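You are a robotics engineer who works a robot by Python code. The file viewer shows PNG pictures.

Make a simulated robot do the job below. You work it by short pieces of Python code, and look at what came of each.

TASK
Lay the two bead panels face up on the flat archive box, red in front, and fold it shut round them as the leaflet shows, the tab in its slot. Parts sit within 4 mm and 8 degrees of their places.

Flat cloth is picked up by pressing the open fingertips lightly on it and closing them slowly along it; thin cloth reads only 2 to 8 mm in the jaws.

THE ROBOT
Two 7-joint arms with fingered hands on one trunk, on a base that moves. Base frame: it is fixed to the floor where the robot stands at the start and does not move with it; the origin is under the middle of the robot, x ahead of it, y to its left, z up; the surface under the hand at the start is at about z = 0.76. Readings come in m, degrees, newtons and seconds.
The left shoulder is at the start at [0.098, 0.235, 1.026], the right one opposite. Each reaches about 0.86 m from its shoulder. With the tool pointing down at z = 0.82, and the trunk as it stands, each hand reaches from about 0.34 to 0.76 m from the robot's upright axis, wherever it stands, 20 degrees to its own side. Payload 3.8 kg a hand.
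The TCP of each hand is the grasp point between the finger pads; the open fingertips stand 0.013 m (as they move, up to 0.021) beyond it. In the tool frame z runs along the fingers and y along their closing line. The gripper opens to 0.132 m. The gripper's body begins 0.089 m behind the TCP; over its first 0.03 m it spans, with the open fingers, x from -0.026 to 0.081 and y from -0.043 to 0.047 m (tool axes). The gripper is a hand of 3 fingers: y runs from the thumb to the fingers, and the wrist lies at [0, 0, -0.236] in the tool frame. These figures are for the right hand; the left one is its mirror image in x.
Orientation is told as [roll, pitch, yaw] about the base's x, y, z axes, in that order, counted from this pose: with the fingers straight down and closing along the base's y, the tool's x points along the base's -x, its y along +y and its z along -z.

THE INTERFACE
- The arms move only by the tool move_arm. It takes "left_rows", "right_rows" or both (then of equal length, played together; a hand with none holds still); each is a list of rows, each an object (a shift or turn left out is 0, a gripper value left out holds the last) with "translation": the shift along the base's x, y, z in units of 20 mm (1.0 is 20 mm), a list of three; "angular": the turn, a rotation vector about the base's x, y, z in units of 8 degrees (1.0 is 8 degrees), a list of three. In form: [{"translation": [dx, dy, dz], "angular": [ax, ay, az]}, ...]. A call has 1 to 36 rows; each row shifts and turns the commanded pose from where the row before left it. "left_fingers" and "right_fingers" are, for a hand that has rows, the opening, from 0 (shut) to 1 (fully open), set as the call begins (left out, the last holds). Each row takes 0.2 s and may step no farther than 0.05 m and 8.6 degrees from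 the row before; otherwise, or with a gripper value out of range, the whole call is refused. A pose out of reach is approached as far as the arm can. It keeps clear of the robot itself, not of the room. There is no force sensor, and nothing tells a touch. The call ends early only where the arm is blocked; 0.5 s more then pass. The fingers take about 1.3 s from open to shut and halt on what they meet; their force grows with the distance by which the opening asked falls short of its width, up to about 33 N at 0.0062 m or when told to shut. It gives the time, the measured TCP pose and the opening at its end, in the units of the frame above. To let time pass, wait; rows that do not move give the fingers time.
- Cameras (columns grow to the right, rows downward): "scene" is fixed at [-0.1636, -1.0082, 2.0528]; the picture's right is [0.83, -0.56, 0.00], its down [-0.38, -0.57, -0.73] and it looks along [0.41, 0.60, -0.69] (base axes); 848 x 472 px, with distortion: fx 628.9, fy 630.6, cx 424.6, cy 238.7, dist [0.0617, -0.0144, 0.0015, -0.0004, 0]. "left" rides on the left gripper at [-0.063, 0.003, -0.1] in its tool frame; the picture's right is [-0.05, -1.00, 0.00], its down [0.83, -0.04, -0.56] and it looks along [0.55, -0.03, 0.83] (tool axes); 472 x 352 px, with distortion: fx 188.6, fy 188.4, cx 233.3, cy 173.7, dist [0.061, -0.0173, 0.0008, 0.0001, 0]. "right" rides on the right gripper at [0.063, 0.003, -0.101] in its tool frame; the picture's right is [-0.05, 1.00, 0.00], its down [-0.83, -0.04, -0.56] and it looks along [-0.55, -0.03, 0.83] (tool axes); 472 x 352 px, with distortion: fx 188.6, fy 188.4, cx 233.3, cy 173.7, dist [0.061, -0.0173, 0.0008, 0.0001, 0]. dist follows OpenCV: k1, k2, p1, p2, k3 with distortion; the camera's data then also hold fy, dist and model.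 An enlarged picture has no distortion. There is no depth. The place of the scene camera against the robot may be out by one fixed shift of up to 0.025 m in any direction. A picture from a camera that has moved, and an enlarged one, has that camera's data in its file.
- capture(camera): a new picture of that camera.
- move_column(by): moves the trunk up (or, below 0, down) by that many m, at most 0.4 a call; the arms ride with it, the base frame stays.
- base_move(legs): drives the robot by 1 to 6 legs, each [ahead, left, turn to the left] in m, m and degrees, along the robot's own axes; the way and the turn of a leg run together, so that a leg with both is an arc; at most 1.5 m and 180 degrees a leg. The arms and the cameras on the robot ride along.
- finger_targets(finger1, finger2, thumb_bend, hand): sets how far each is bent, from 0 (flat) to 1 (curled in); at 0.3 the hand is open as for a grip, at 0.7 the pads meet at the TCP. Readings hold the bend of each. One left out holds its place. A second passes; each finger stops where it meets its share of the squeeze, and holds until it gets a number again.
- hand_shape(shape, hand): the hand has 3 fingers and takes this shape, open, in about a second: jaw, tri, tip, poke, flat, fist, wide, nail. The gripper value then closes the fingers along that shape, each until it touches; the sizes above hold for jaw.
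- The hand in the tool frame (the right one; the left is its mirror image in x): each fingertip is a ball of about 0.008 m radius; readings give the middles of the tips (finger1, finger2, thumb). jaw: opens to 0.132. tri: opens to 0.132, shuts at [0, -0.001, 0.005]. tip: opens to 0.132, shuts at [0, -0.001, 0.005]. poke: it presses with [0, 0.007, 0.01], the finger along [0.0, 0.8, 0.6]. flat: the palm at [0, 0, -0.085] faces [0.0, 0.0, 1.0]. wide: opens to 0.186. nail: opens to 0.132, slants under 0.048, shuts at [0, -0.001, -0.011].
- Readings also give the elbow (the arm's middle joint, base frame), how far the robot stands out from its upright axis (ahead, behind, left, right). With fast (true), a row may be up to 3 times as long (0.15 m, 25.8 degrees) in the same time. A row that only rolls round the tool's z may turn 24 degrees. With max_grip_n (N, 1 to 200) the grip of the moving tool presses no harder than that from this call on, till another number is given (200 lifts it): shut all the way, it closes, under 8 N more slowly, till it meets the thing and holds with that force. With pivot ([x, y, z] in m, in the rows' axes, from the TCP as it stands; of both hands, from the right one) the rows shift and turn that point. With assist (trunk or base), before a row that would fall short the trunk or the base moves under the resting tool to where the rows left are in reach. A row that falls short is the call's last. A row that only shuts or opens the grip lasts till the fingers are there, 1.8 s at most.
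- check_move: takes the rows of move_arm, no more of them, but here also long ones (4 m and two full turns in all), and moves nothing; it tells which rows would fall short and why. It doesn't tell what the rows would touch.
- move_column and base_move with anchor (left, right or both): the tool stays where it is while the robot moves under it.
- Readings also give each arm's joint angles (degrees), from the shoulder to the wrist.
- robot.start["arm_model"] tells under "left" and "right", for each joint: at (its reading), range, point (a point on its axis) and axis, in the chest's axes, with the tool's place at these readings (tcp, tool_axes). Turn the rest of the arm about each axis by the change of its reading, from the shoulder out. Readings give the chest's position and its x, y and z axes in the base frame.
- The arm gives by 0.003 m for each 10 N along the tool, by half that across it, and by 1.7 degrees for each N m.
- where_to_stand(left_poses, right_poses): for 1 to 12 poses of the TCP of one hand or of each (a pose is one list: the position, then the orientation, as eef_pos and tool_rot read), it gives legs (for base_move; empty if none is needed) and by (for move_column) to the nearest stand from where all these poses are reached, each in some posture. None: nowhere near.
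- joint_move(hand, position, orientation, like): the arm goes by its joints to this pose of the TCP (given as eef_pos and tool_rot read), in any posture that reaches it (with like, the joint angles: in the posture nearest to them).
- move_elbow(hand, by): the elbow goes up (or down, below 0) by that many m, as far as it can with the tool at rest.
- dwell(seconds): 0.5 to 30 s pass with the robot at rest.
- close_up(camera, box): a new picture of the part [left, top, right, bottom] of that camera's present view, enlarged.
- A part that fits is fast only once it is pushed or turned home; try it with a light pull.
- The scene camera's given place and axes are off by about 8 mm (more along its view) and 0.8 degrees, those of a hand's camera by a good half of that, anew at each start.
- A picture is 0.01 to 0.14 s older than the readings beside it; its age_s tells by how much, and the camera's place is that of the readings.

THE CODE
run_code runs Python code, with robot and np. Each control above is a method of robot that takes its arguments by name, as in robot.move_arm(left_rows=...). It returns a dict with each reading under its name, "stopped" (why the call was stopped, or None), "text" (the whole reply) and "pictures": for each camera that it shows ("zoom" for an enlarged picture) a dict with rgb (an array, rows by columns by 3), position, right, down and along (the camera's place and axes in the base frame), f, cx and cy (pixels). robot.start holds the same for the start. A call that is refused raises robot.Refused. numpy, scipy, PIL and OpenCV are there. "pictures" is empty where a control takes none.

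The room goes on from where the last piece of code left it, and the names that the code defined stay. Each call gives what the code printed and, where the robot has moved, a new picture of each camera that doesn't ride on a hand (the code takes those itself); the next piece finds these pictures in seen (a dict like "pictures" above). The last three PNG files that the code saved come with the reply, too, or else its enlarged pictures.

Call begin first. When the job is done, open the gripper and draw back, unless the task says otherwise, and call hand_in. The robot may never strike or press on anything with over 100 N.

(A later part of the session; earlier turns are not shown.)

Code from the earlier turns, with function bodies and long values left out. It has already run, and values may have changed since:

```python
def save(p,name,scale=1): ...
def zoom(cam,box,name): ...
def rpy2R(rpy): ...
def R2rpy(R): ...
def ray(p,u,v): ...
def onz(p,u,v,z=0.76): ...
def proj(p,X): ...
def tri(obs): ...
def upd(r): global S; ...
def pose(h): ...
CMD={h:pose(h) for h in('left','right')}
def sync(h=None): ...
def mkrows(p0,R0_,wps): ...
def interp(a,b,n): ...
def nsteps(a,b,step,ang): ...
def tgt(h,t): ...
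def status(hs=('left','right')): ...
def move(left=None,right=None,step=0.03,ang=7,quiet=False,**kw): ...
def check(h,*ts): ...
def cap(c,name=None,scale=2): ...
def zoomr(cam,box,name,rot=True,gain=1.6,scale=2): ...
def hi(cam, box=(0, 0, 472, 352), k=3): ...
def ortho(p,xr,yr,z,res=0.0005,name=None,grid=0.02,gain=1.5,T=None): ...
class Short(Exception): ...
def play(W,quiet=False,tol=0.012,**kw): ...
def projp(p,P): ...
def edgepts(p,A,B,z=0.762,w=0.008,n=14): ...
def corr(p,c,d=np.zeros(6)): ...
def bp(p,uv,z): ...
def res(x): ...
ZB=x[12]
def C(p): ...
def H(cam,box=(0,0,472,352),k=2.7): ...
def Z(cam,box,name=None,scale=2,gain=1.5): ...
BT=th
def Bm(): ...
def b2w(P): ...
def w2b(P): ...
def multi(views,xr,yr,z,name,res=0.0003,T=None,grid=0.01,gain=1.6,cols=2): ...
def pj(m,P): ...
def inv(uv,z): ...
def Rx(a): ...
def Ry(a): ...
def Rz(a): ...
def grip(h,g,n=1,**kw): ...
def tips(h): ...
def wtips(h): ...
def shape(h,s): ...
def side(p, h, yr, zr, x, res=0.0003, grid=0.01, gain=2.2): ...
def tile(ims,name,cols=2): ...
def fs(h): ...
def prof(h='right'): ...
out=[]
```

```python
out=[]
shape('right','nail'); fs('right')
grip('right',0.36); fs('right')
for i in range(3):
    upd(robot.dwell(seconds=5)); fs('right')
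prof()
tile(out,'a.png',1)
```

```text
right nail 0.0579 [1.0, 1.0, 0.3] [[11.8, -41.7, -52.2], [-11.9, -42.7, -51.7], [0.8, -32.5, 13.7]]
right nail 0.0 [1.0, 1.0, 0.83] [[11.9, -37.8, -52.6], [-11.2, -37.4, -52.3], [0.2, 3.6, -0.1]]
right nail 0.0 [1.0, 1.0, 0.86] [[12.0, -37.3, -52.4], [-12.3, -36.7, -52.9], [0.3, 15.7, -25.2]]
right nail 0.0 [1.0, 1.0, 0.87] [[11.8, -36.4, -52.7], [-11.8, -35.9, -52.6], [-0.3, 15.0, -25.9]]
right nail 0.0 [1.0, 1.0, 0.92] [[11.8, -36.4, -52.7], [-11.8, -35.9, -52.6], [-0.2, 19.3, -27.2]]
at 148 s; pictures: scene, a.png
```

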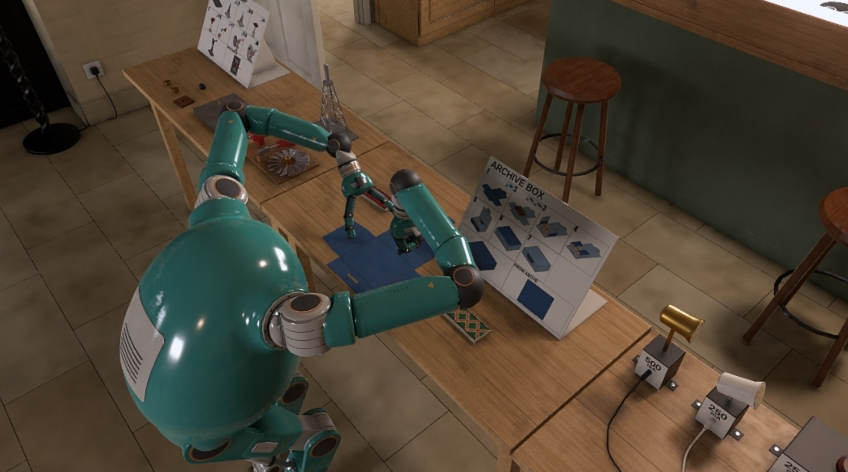

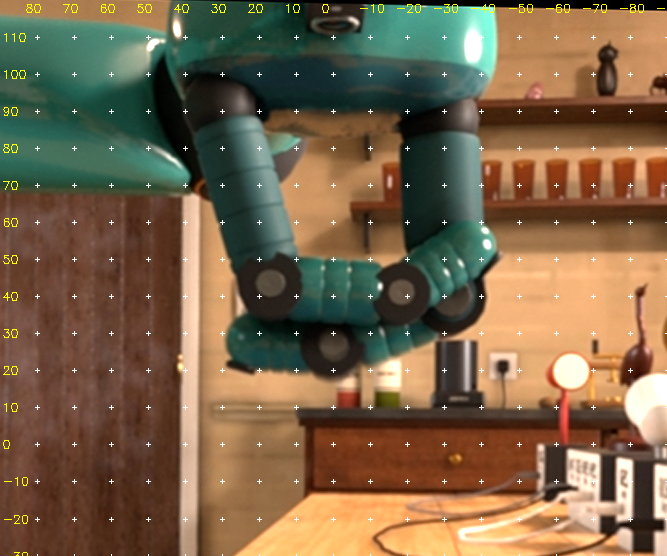

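```python
out=[]
shape('right','jaw'); fs('right')
upd(robot.dwell(seconds=3)); fs('right'); prof()
shape('right','flat'); fs('right')
for i in range(2):
    upd(robot.dwell(seconds=3)); fs('right')
prof()
tile(out,'a.png',2)
```

```text
right jaw 0.058 [1.0, 0.99, 0.32] [[11.5, -44.2, -42.7], [-12.3, -43.4, -33.4], [0.8, -28.4, 12.7]]
right jaw 0.0577 [0.97, 0.97, 0.32] [[12.0, -43.5, -30.0], [-11.9, -43.3, -29.2], [-0.1, -24.4, 12.6]]
right flat 0.1263 [0.68, 0.68, 0.16] [[12.3, 4.2, 13.5], [-12.6, 3.9, 13.1], [-0.1, 15.8, 5.2]]
right flat 0.1263 [0.68, 0.68, 0.16] [[12.3, 4.2, 13.5], [-12.6, 3.9, 13.1], [0.4, 17.4, 4.4]]
right flat 0.0 [0.62, 0.66, 0.16] [[11.4, 10.6, 15.2], [-11.9, 7.0, 13.2], [-0.6, 18.7, 3.9]]
at 162 s; pictures: scene, a.png
```

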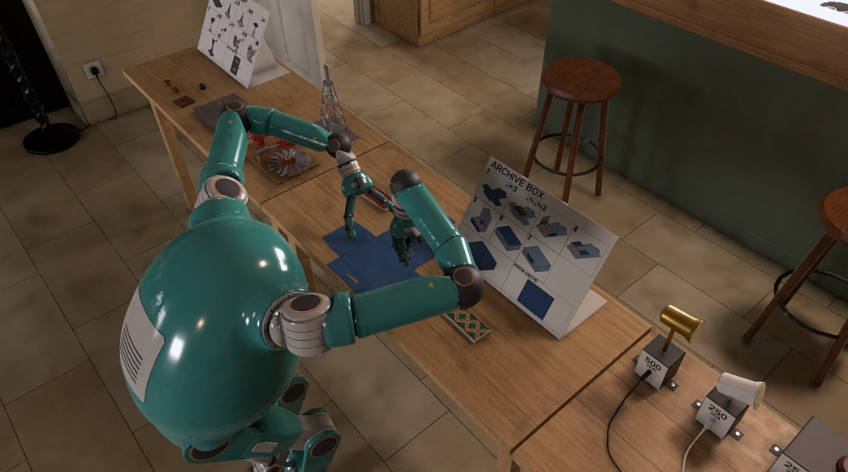

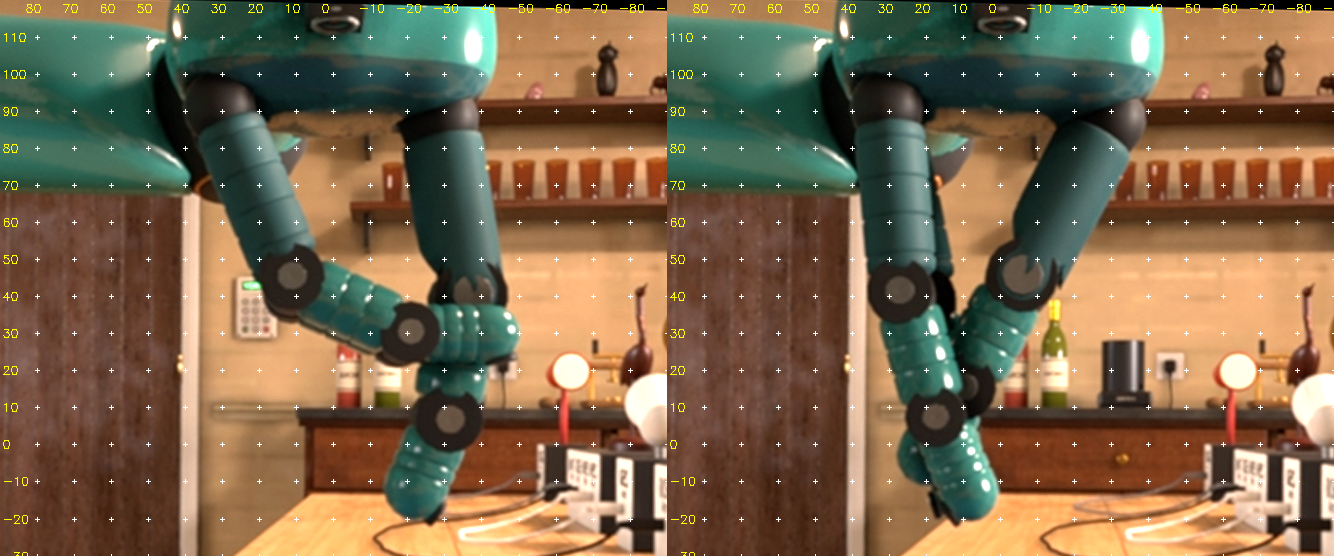

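```python
out=[]
upd(robot.dwell(seconds=6)); fs('right')
r=upd(robot.finger_targets(thumb_bend=1.0,hand='right')); fs('right')
upd(robot.dwell(seconds=2)); fs('right'); prof()
r=upd(robot.finger_targets(finger1=0.2,finger2=0.2,hand='right')); fs('right')
upd(robot.dwell(seconds=2)); fs('right'); prof()
tile(out,'a.png',2)
```

```text
right flat 0.0 [0.64, 0.64, 0.16] [[12.0, 10.1, 13.8], [-11.4, 9.3, 13.7], [0.4, 20.9, 2.6]]
right fingers 0.0066 [0.7, 0.7, 1.0] [[11.9, 0.2, 12.5], [-12.2, -0.2, 12.5], [0.1, 11.5, -2.0]]
right fingers 0.0092 [0.7, 0.7, 0.97] [[11.9, 0.2, 12.5], [-12.2, -0.2, 12.5], [-0.2, 12.5, -5.4]]
right fingers 0.0098 [0.7, 0.7, 1.0] [[12.1, 3.0, 11.0], [-12.1, 2.8, 11.1], [0.4, 15.6, -6.6]]
right fingers 0.0099 [0.69, 0.69, 1.0] [[12.1, 3.7, 11.2], [-12.2, 3.6, 11.9], [-0.2, 17.5, -5.7]]
at 174 s; pictures: scene, a.png
```

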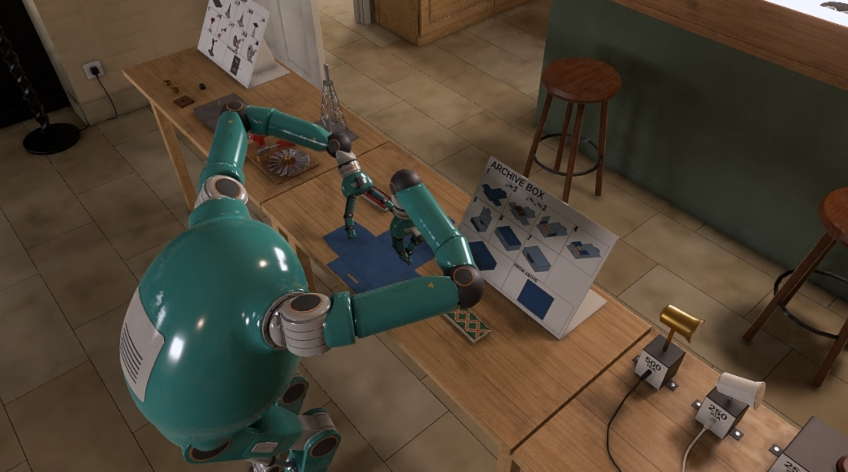

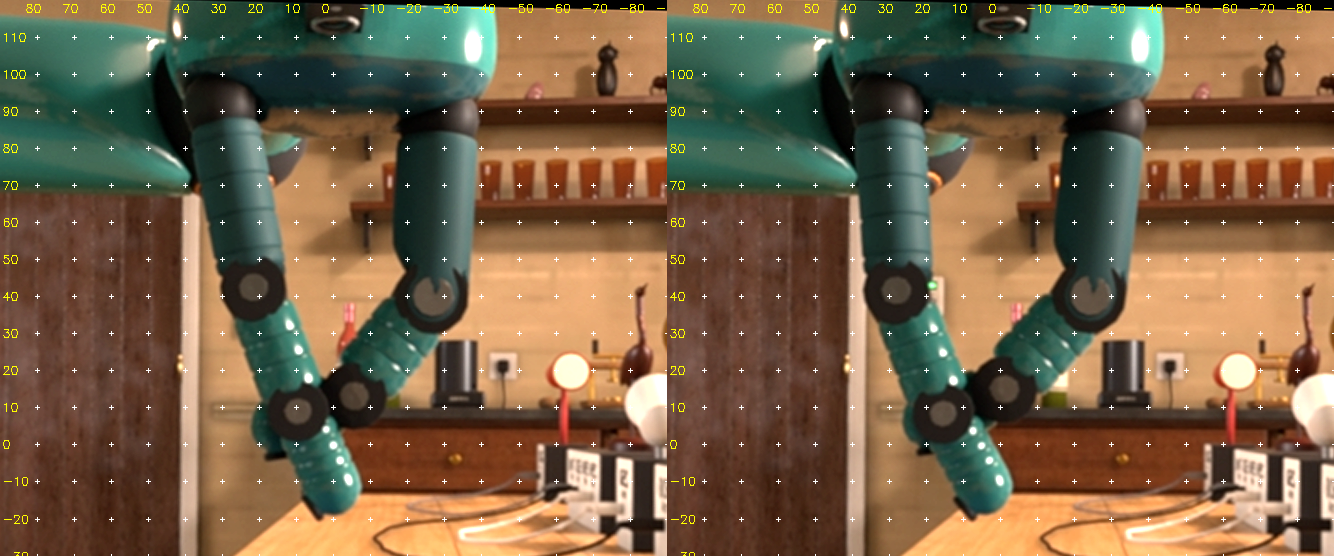

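```python
out=[]
shape('right','wide'); fs('right')
for i in range(3):
    upd(robot.dwell(seconds=4)); fs('right')
prof()
tile(out,'a.png',1)
```

```text
right wide 0.183 [0.06, 0.07, 0.0] [[12.1, 97.8, -9.1], [-12.0, 98.9, -9.0], [0.1, -98.2, -13.3]]
right wide 0.1854 [0.01, 0.04, 0.0] [[12.3, 103.2, -12.6], [-11.6, 101.1, -11.3], [0.5, -102.0, -15.1]]
right wide 0.1854 [0.01, 0.04, 0.0] [[12.3, 103.2, -12.6], [-11.6, 101.1, -11.3], [0.5, -102.0, -15.1]]
right wide 0.1854 [0.01, 0.04, 0.0] [[12.3, 103.2, -12.6], [-11.6, 101.1, -11.3], [0.5, -102.0, -15.1]]
at 187 s; pictures: scene, a.png
```

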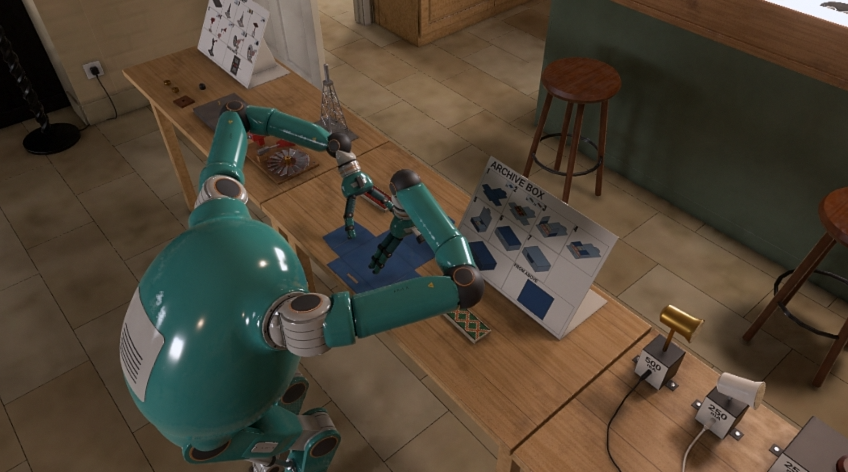

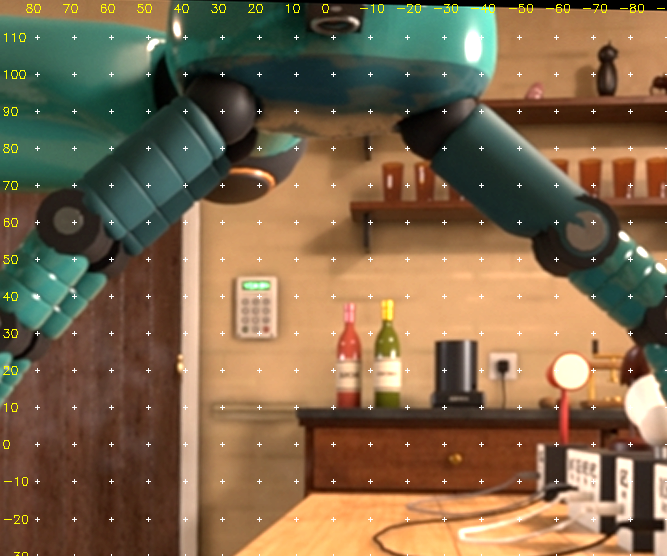

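```python
shape('right','jaw'); fs('right')
move(right=([0.45,-0.22,0.93],[0,0,20]),left=([0.48,0.2,0.90],[0,0,90]))
RED=b2w([0.1715,0.2327,0]); REDa=np.degrees(BT)+3.75
GRN=b2w([0.0457,-0.3005,0]); GRNa=np.degrees(BT)-1.3
print(RED,GRN)
move(left=(RED+[0,0,0.81],[0,0,90+REDa]),left_fingers=0.62)
upd(robot.dwell(seconds=1)); status(['left']); fs('left')
p=H('left'); save(p,'a.png')
multi([p],(0.12,0.22),(0.14,0.34),ZB+0.0125,'b.png',T=b2w,grid=0.01,cols=1)
print(w2b(wtips('left')))
```

```text
right jaw 0.1317 [0.29, 0.29, 0.17] [[11.8, 75.3, 4.7], [-12.3, 73.7, 5.7], [0.1, -76.1, 3.8]]
left [0.4798 0.2004 0.9016] [ 0.   0.1 90. ] err mm [-0.2  0.4  1.6] deg [-0.1  0.   0. ] gap 0.1319 q [119  76 -71 112 -76  94  64]
right [ 0.4518 -0.2217  0.9298] [ 0.2  0.1 20.1] err mm [ 1.8 -1.7 -0.2] deg [0.2 0.2 0.1] gap 0.1319 q [ 112   80  -58  116  106 -101  -45]
[0.5667 0.3194 0.    ] [ 0.4999 -0.2244  0.    ]
left [0.5655 0.3226 0.8103] [  0.1   0.2 100.1] err mm [-1.2  3.2  0.3] deg [-0.2  0.1  0.1] gap 0.0813 q [107  79 -74  90 -83  86  46]
left [0.5675 0.3226 0.8115] [  0.    0.1 100.1] err mm [0.8 3.2 1.5] deg [-0.1 -0.   0.1] gap 0.0814 q [108  79 -74  91 -84  86  47]
left jaw 0.0814 [0.45, 0.46, 0.46] [[-12.4, 48.5, 5.7], [11.6, 48.7, 5.9], [0.3, -50.3, 4.1]]
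[[0.1235 0.245  0.8058]
 [0.1249 0.221  0.8056]
 [0.2229 0.2389 0.8074]]
at 194 s; pictures: scene, a.png, b.png
```

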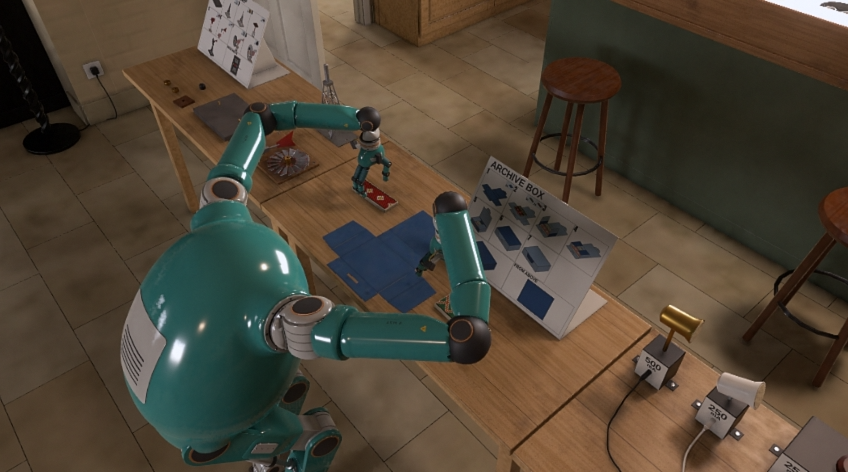

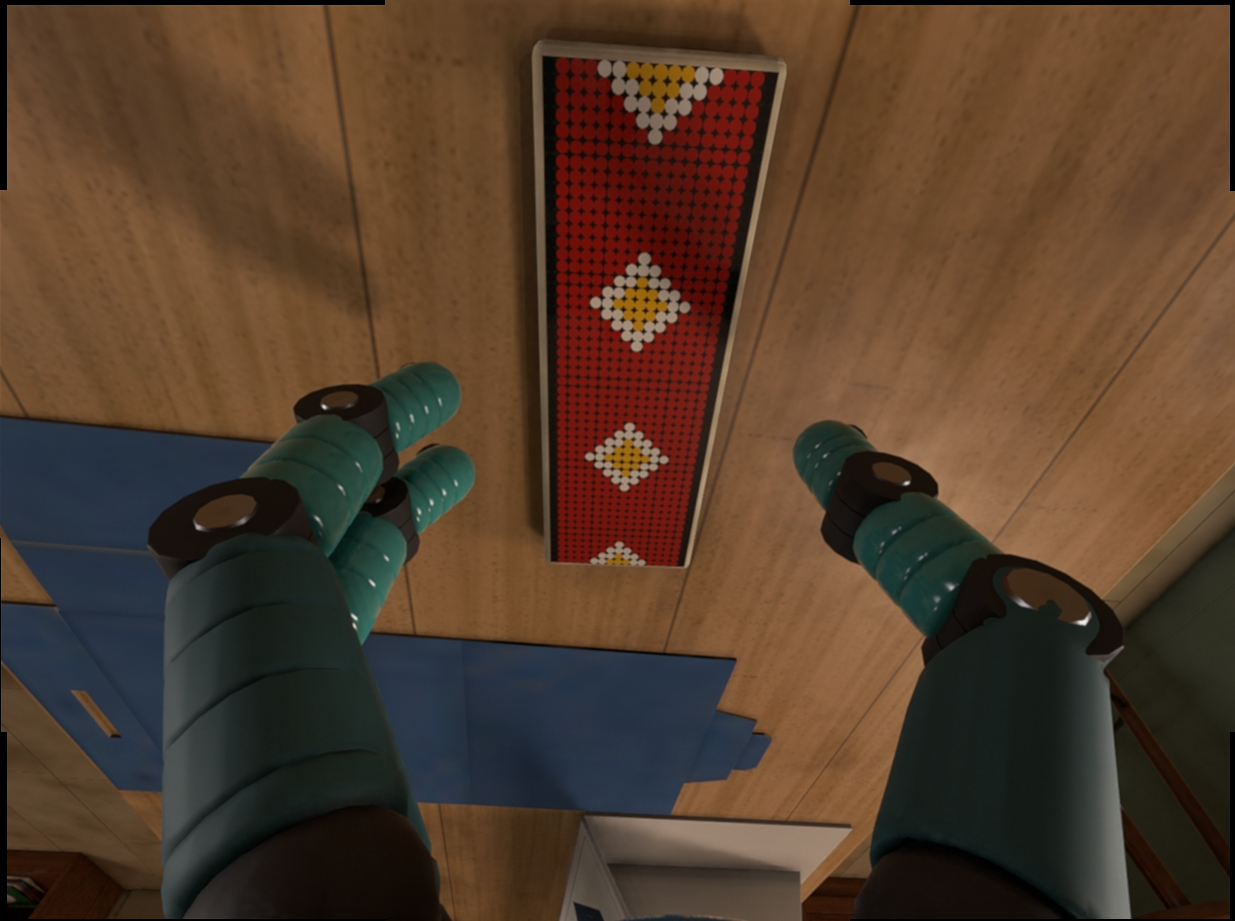

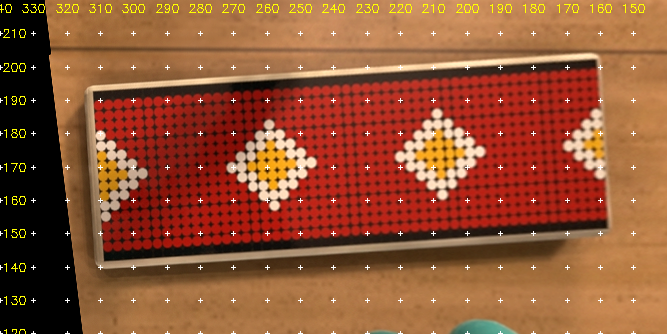

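```python
def fine(h,**kw):
    t=CMD[h]; upd(robot.dwell(seconds=0.5)); sync(h); return move(**{h:t},**kw)
RED=b2w([0.172,0.2337,0])
move(left=(RED+[0,0,0.785],None),step=0.01); fine('left')
move(left=(RED+[0,0,0.7745],None),step=0.005); fs('left')
grip('left',0.0,max_grip_n=10); upd(robot.dwell(seconds=1)); fs('left'); status(['left'])
move(left=(RED+[0,0,0.81],None),step=0.008); fs('left')
p=H('left'); save(p,'a.png')
```

```text
left [0.567  0.3211 0.7871] [  0.    0.1 100.1] err mm [-0.1  0.7  2.1] deg [-0.1 -0.   0.1] gap 0.0814 q [105  78 -74  91 -85  84  47]
left [0.5665 0.3194 0.7842] [  0.    0.1 100.1] err mm [-0.6 -1.  -0.8] deg [-0.1 -0.   0.1] gap 0.0814 q [108  79 -78  91 -84  83  47]
left [0.5673 0.3186 0.7748] [  0.1   0.1 100.1] err mm [ 0.2 -1.8  0.3] deg [-0.1  0.1  0.1] gap 0.0815 q [107  78 -78  91 -84  82  47]
left jaw 0.0815 [0.45, 0.46, 0.46] [[-12.4, 48.5, 5.7], [11.6, 48.7, 5.9], [0.3, -50.3, 4.1]]
left jaw 0.0527 [0.56, 0.56, 0.52] [[-12.8, 31.7, 4.1], [11.9, 31.5, 5.3], [0.4, -38.3, 3.6]]
left [0.5661 0.3174 0.774 ] [  0.1   0.3 100.1] err mm [-1.  -3.  -0.5] deg [-0.3  0.   0.1] gap 0.0527 q [107  78 -78  91 -84  82  47]
left [0.5672 0.3192 0.8096] [  0.    0.2 100.1] err mm [ 0.1 -1.2 -0.4] deg [-0.2 -0.   0.1] gap 0.0527 q [109  80 -76  91 -83  86  47]
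left jaw 0.0527 [0.56, 0.56, 0.52] [[-12.8, 31.7, 4.1], [11.9, 31.5, 5.3], [0.4, -38.3, 3.6]]
at 201 s; pictures: scene, a.png
```

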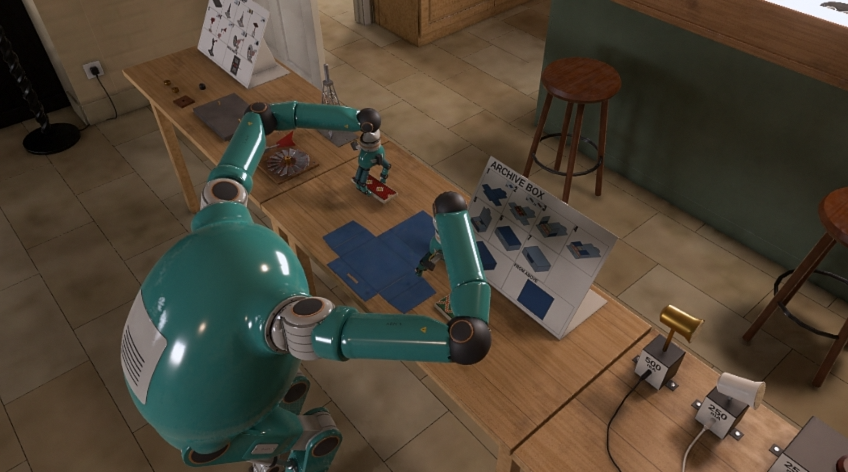

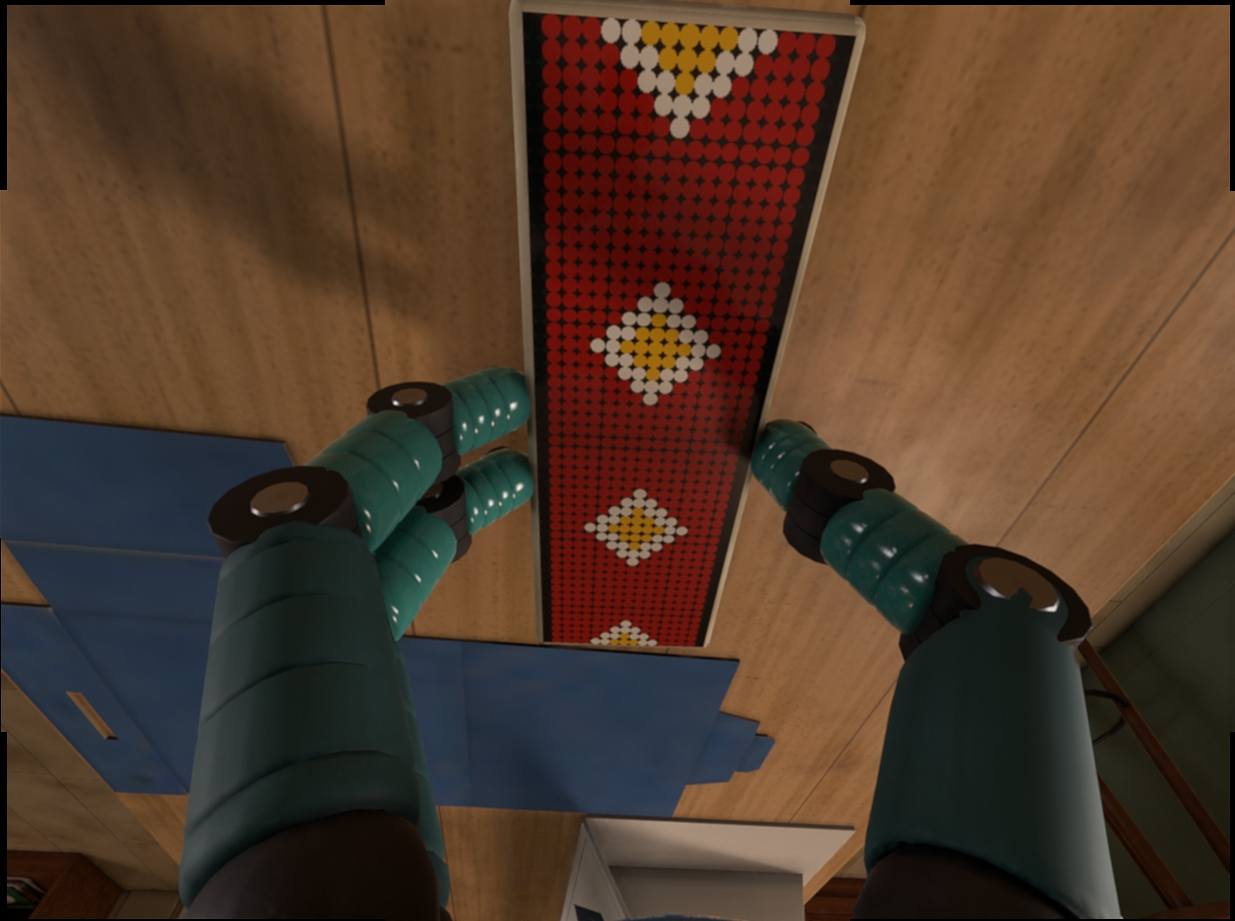

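```python
BD=np.degrees(BT)
move(left=(b2w([-0.031-0.0033,0,0.81]),[0,0,90+BD]),step=0.02)
move(left=(b2w([-0.031-0.0033,0,0.781]),None),step=0.008)
upd(robot.dwell(seconds=1)); status(['left'])
p=H('left'); save(p,'a.png')
ztop=pose('left')[0][2]-0.0007
multi([p],(-0.12,0.08),(-0.11,0.11),ztop,'b.png',T=b2w,grid=0.01,cols=1,res=0.00025)
multi([p],(-0.12,0.08),(-0.11,0.11),ZB,'c.png',T=b2w,grid=0.01,cols=1,res=0.00025,gain=2.5)
```

```text
left [0.3889 0.0659 0.8091] [ 0.1  0.3 96.2] err mm [ 1.3  0.4 -0.9] deg [-0.3  0.1 -0.1] gap 0.0527 q [117  55 -75 126 -86  87 103]
left [0.3878 0.0642 0.7794] [ 0.  -0.1 96.3] err mm [ 0.2 -1.3 -1.6] deg [0.1 0.  0. ] gap 0.0527 q [117  55 -80 126 -89  84 104]
left [0.3881 0.0642 0.7793] [ 0.  -0.1 96.3] err mm [ 0.5 -1.3 -1.7] deg [0.1 0.  0. ] gap 0.0527 q [117  55 -80 126 -89  84 104]
at 207 s; pictures: scene, a.png, b.png, c.png
```

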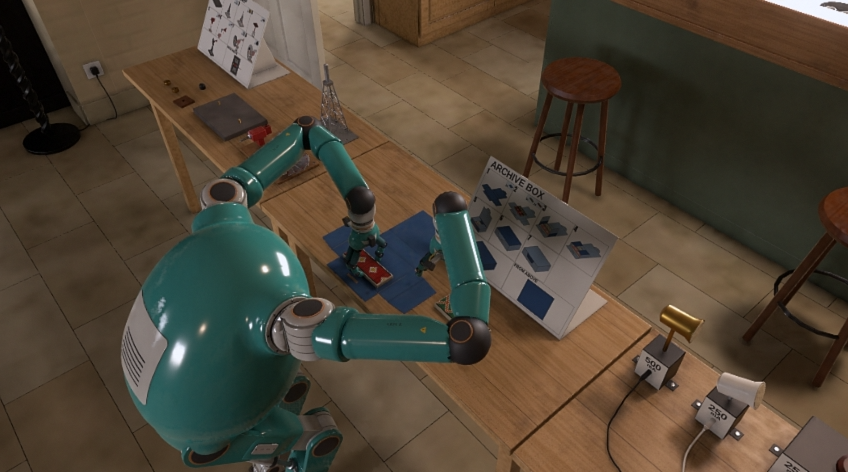

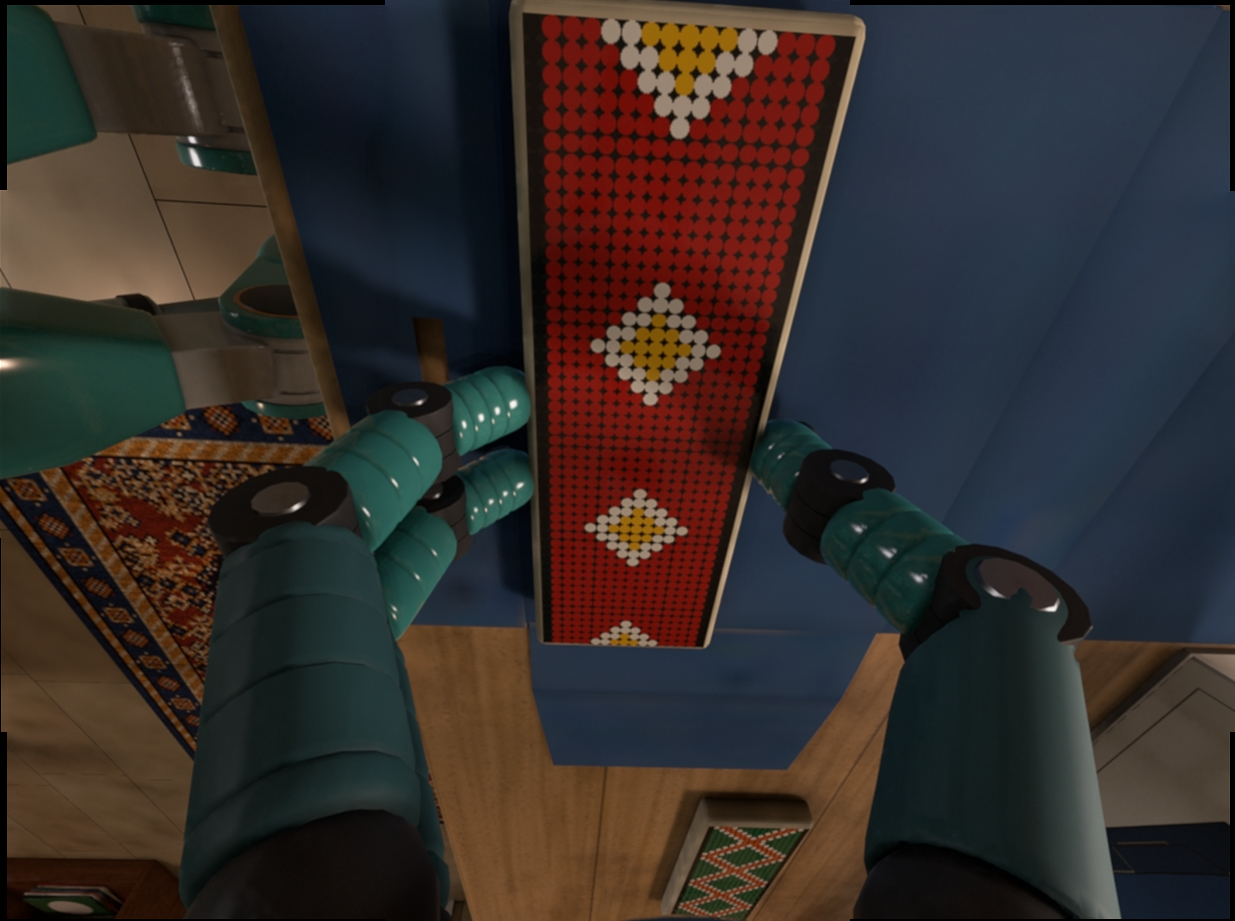

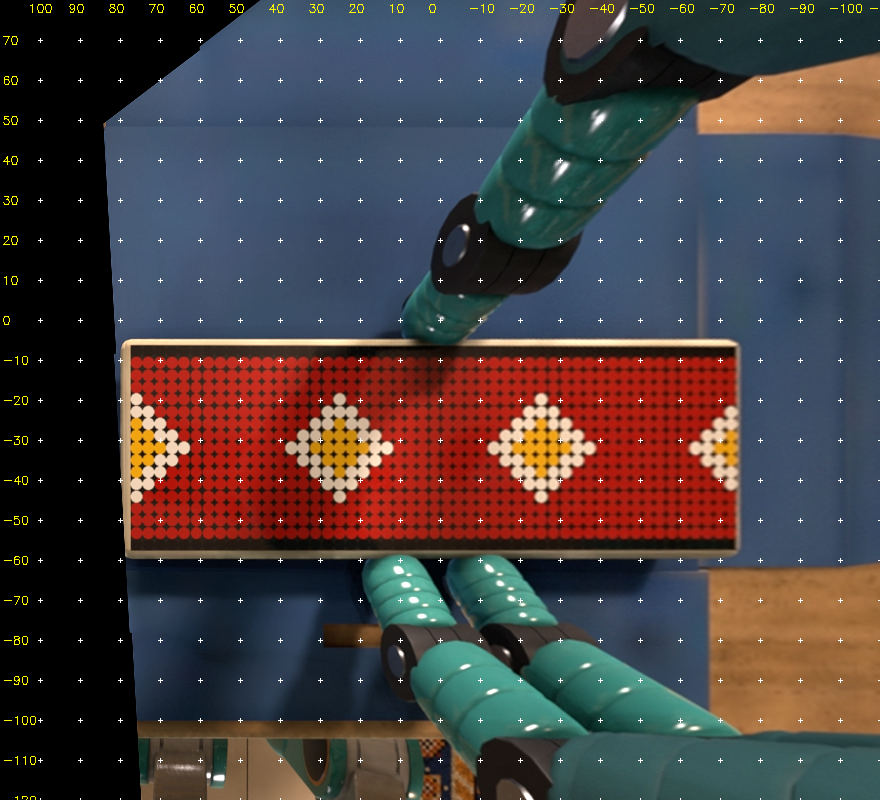

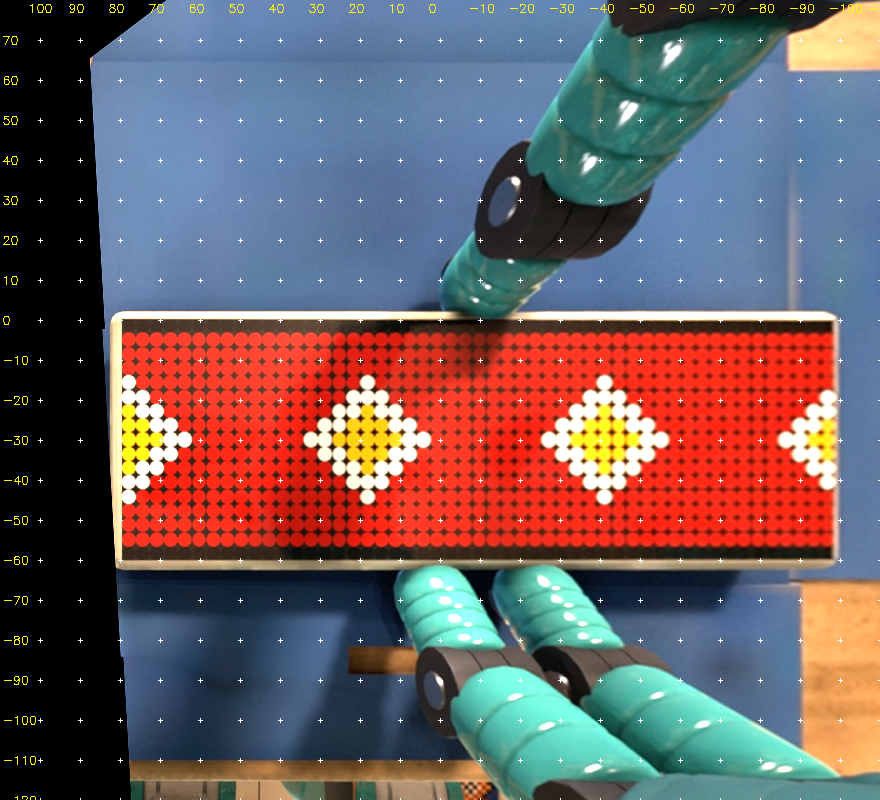

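```python
move(left=(b2w([-0.031-0.0030,-0.001,0.7762]),None),step=0.003)
grip('left',0.56,n=3); fs('left')
move(left=(b2w([-0.034,0,0.83]),None),step=0.01)
move(left=(b2w([0.02,0.2,0.88]),None),left_fingers=1)
shape('right','wide')
move(right=(GRN+[0,0,0.84],[0,0,GRNa]),right_fingers=0.97)
upd(robot.dwell(seconds=1)); status(); fs('right')
p=H('right'); save(p,'a.png'); q=H('left')
multi([p],(0.005,0.085),(-0.41,-0.19),ZB+0.0125,'b.png',T=b2w,grid=0.01,cols=1)
multi([q],(-0.12,0.08),(-0.11,0.11),ZB+0.0135,'c.png',T=b2w,grid=0.01,cols=1,res=0.00025)
print(w2b(wtips('right')))
```

```text
left [0.3867 0.0638 0.7758] [ 0.  -0.1 96.3] err mm [-1.3 -0.8 -0.4] deg [0.1 0.  0. ] gap 0.0527 q [117  54 -80 126 -89  84 104]
left jaw 0.0763 [0.47, 0.47, 0.47] [[-11.9, 45.8, 5.2], [11.7, 46.3, 5.6], [0.4, -46.0, 4.5]]
left [0.3881 0.0661 0.8299] [ 0.  -0.1 96.3] err mm [ 0.2  0.5 -0.1] deg [0.1 0.  0. ] gap 0.0742 q [122  56 -75 126 -82  88 103]
left [0.418  0.27   0.8784] [ 0.   0.  96.3] err mm [-1.7 -0.3 -1.6] deg [ 0. -0.  0.] gap 0.1316 q [115  94 -68 126 -74  91  66]
right [ 0.501  -0.2255  0.8376] [0.3 0.  5.1] err mm [ 1.1 -1.1 -2.4] deg [0.3 0.  0.1] gap 0.1792 q [106  76 -63 110  96 -94 -36]
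left [0.4176 0.2698 0.8785] [ 0.  -0.1 96.3] err mm [-2.1 -0.5 -1.5] deg [0.1 0.  0. ] gap 0.1316 q [115  94 -68 126 -74  91  66]
right [ 0.5009 -0.2254  0.8379] [ 0.3 -0.1  5.4] err mm [ 1.  -1.  -2.1] deg [ 0.3 -0.1  0.4] gap 0.1792 q [106  76 -63 110  96 -94 -36]
right wide 0.1792 [0.07, 0.08, 0.0] [[12.0, 96.6, -10.0], [-12.2, 97.3, -9.5], [-0.8, -98.8, -14.2]]
[[ 0.036  -0.2049  0.8484]
 [ 0.0602 -0.2045  0.8479]
 [ 0.0458 -0.4005  0.8516]]
at 216 s; pictures: scene, a.png, b.png, c.png
```

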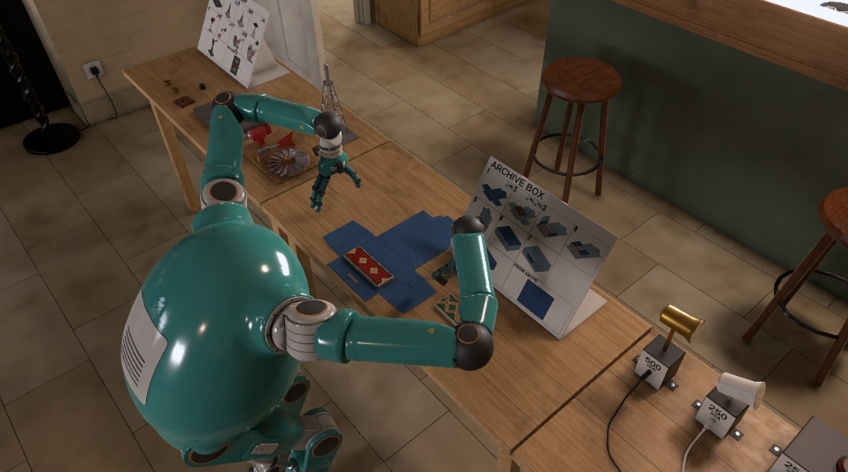

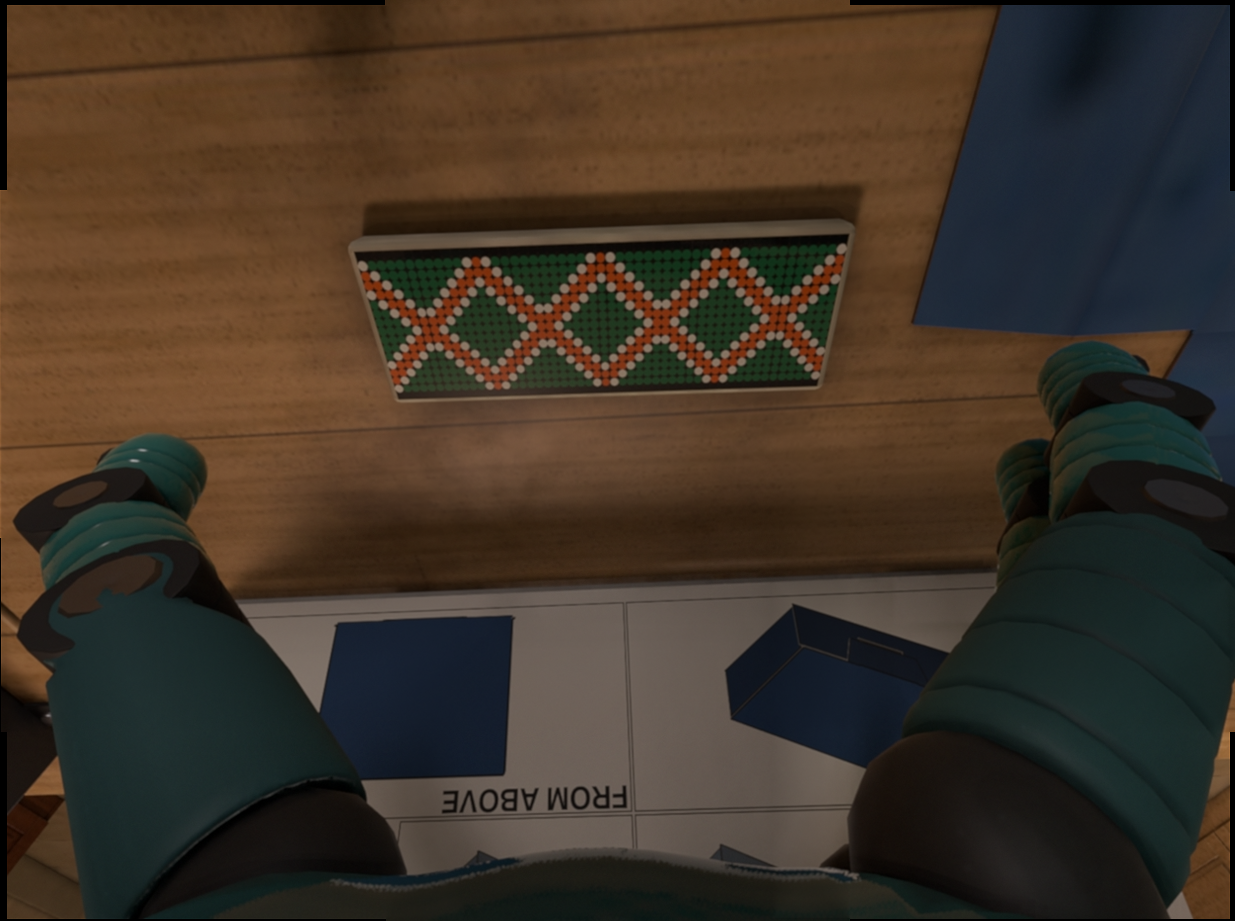

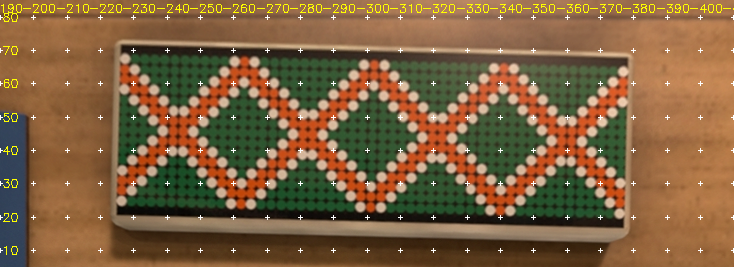

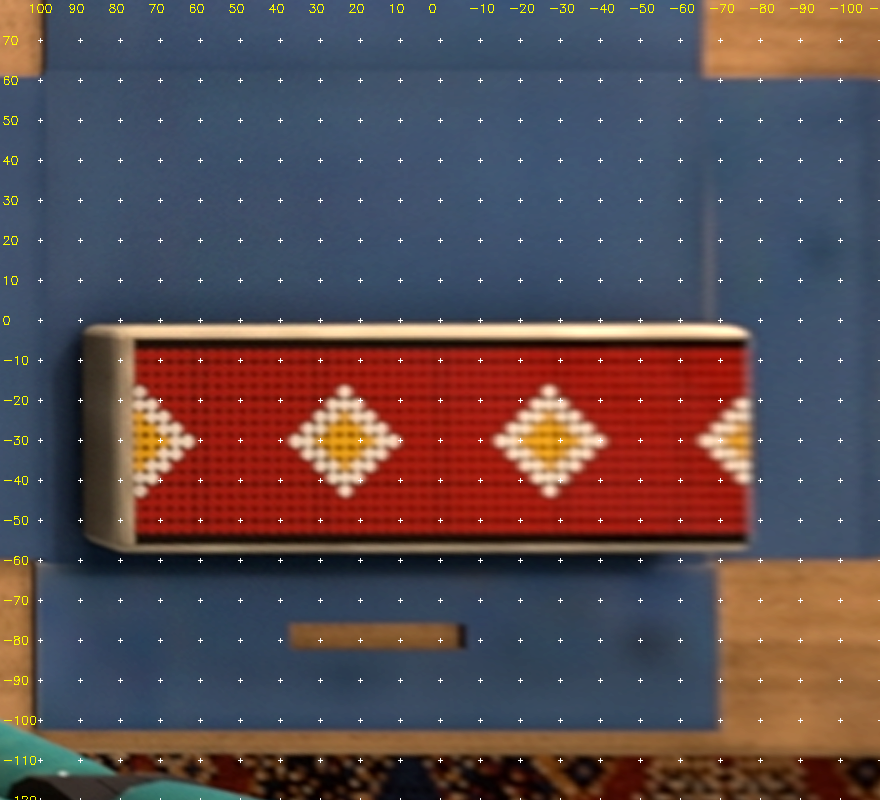

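```python
GRN=b2w([0.0455,-0.301,0])
move(right=(GRN+[0,0,0.79],[0,0,GRNa]),right_fingers=0.93,step=0.01); fs('right'); print(w2b(wtips('right')))
move(right=(GRN+[0,0,0.7675],None),step=0.005); print(w2b(wtips('right')))
grip('right',0.7,max_grip_n=8); upd(robot.dwell(seconds=1)); fs('right'); print(w2b(wtips('right')))
move(right=(GRN+[0,0,0.775],None),step=0.004); fs('right')
p=H('right'); save(p,'a.png')
```

```text
right [ 0.5006 -0.2252  0.7882] [ 0.3 -0.1  5.4] err mm [ 0.8 -0.3 -1.8] deg [ 0.3 -0.1  0.4] gap 0.1735 q [101  75 -65 110  91 -89 -36]
right wide 0.1735 [0.1, 0.1, 0.0] [[12.1, 93.2, -8.1], [-12.0, 94.8, -8.2], [-0.2, -95.7, -10.4]]
[[ 0.0356 -0.208   0.7968]
 [ 0.0597 -0.2068  0.7969]
 [ 0.045  -0.3971  0.7981]]
right [ 0.5009 -0.2264  0.765 ] [0.3 0.  5.4] err mm [ 1.1 -1.5 -2.5] deg [0.3 0.  0.4] gap 0.1735 q [ 99  74 -65 110  89 -87 -36]
[[ 0.0358 -0.2093  0.7736]
 [ 0.0599 -0.208   0.7737]
 [ 0.0452 -0.3983  0.7749]]
right wide 0.1594 [0.18, 0.18, 0.12] [[12.3, 87.1, -3.5], [-11.2, 87.0, -2.8], [-0.5, -87.6, -4.1]]
[[ 0.0358 -0.2149  0.769 ]
 [ 0.0593 -0.2154  0.7683]
 [ 0.0453 -0.3898  0.769 ]]
right [ 0.501  -0.2255  0.7718] [ 0.1 -0.1  5.2] err mm [ 1.2 -0.6 -3.2] deg [ 0.1 -0.1  0.2] gap 0.1593 q [100  74 -66 110  90 -87 -36]
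right wide 0.1593 [0.18, 0.18, 0.12] [[12.3, 87.1, -3.5], [-11.2, 87.0, -2.8], [-0.5, -87.6, -4.1]]
at 222 s; pictures: scene, a.png
```

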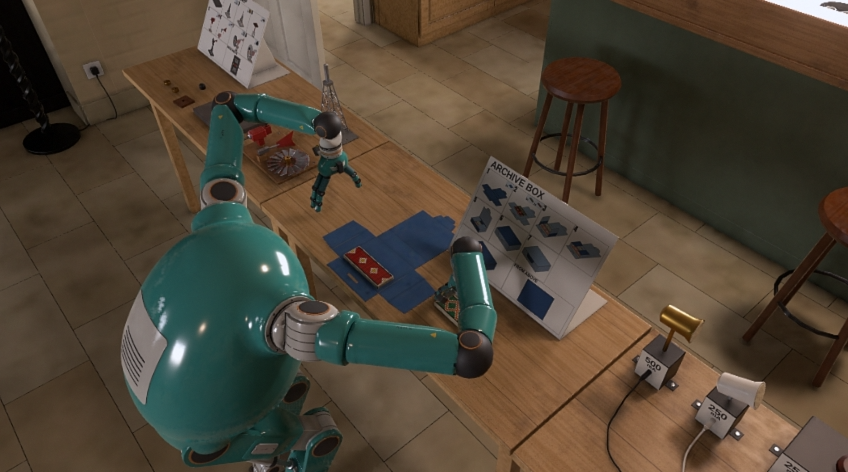

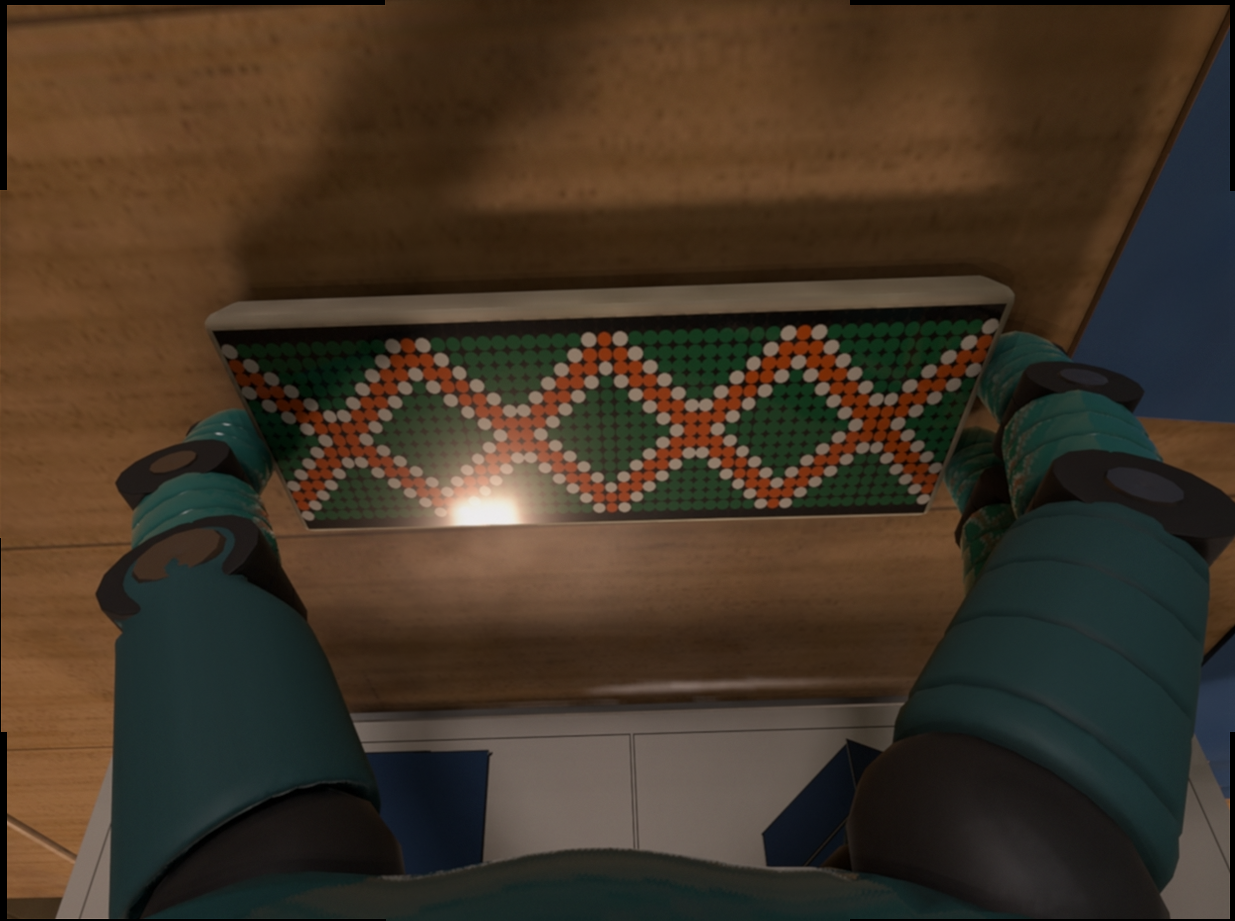

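```python
def shiftcmd(h,d): CMD[h]=(CMD[h][0]+np.array(d)/1000,CMD[h][1])
shiftcmd('right',[1,-0.7,-2.2]); shiftcmd('left',[-0.5,-1,-0.8])
move(right=(CMD['right'][0]+[0,0,0.025],None),step=0.005); fs('right')
p=cap('right','a.png')
```

```text
right [ 0.5014 -0.2257  0.7981] [ 0.2 -0.1  5.2] err mm [ 0.6 -0.1  0.3] deg [ 0.2 -0.1  0.2] gap 0.1584 q [102  75 -65 110  92 -90 -36]
right wide 0.1584 [0.18, 0.18, 0.12] [[12.3, 87.1, -3.5], [-11.2, 87.0, -2.8], [-0.5, -87.6, -4.1]]
at 223 s; pictures: scene, a.png
```

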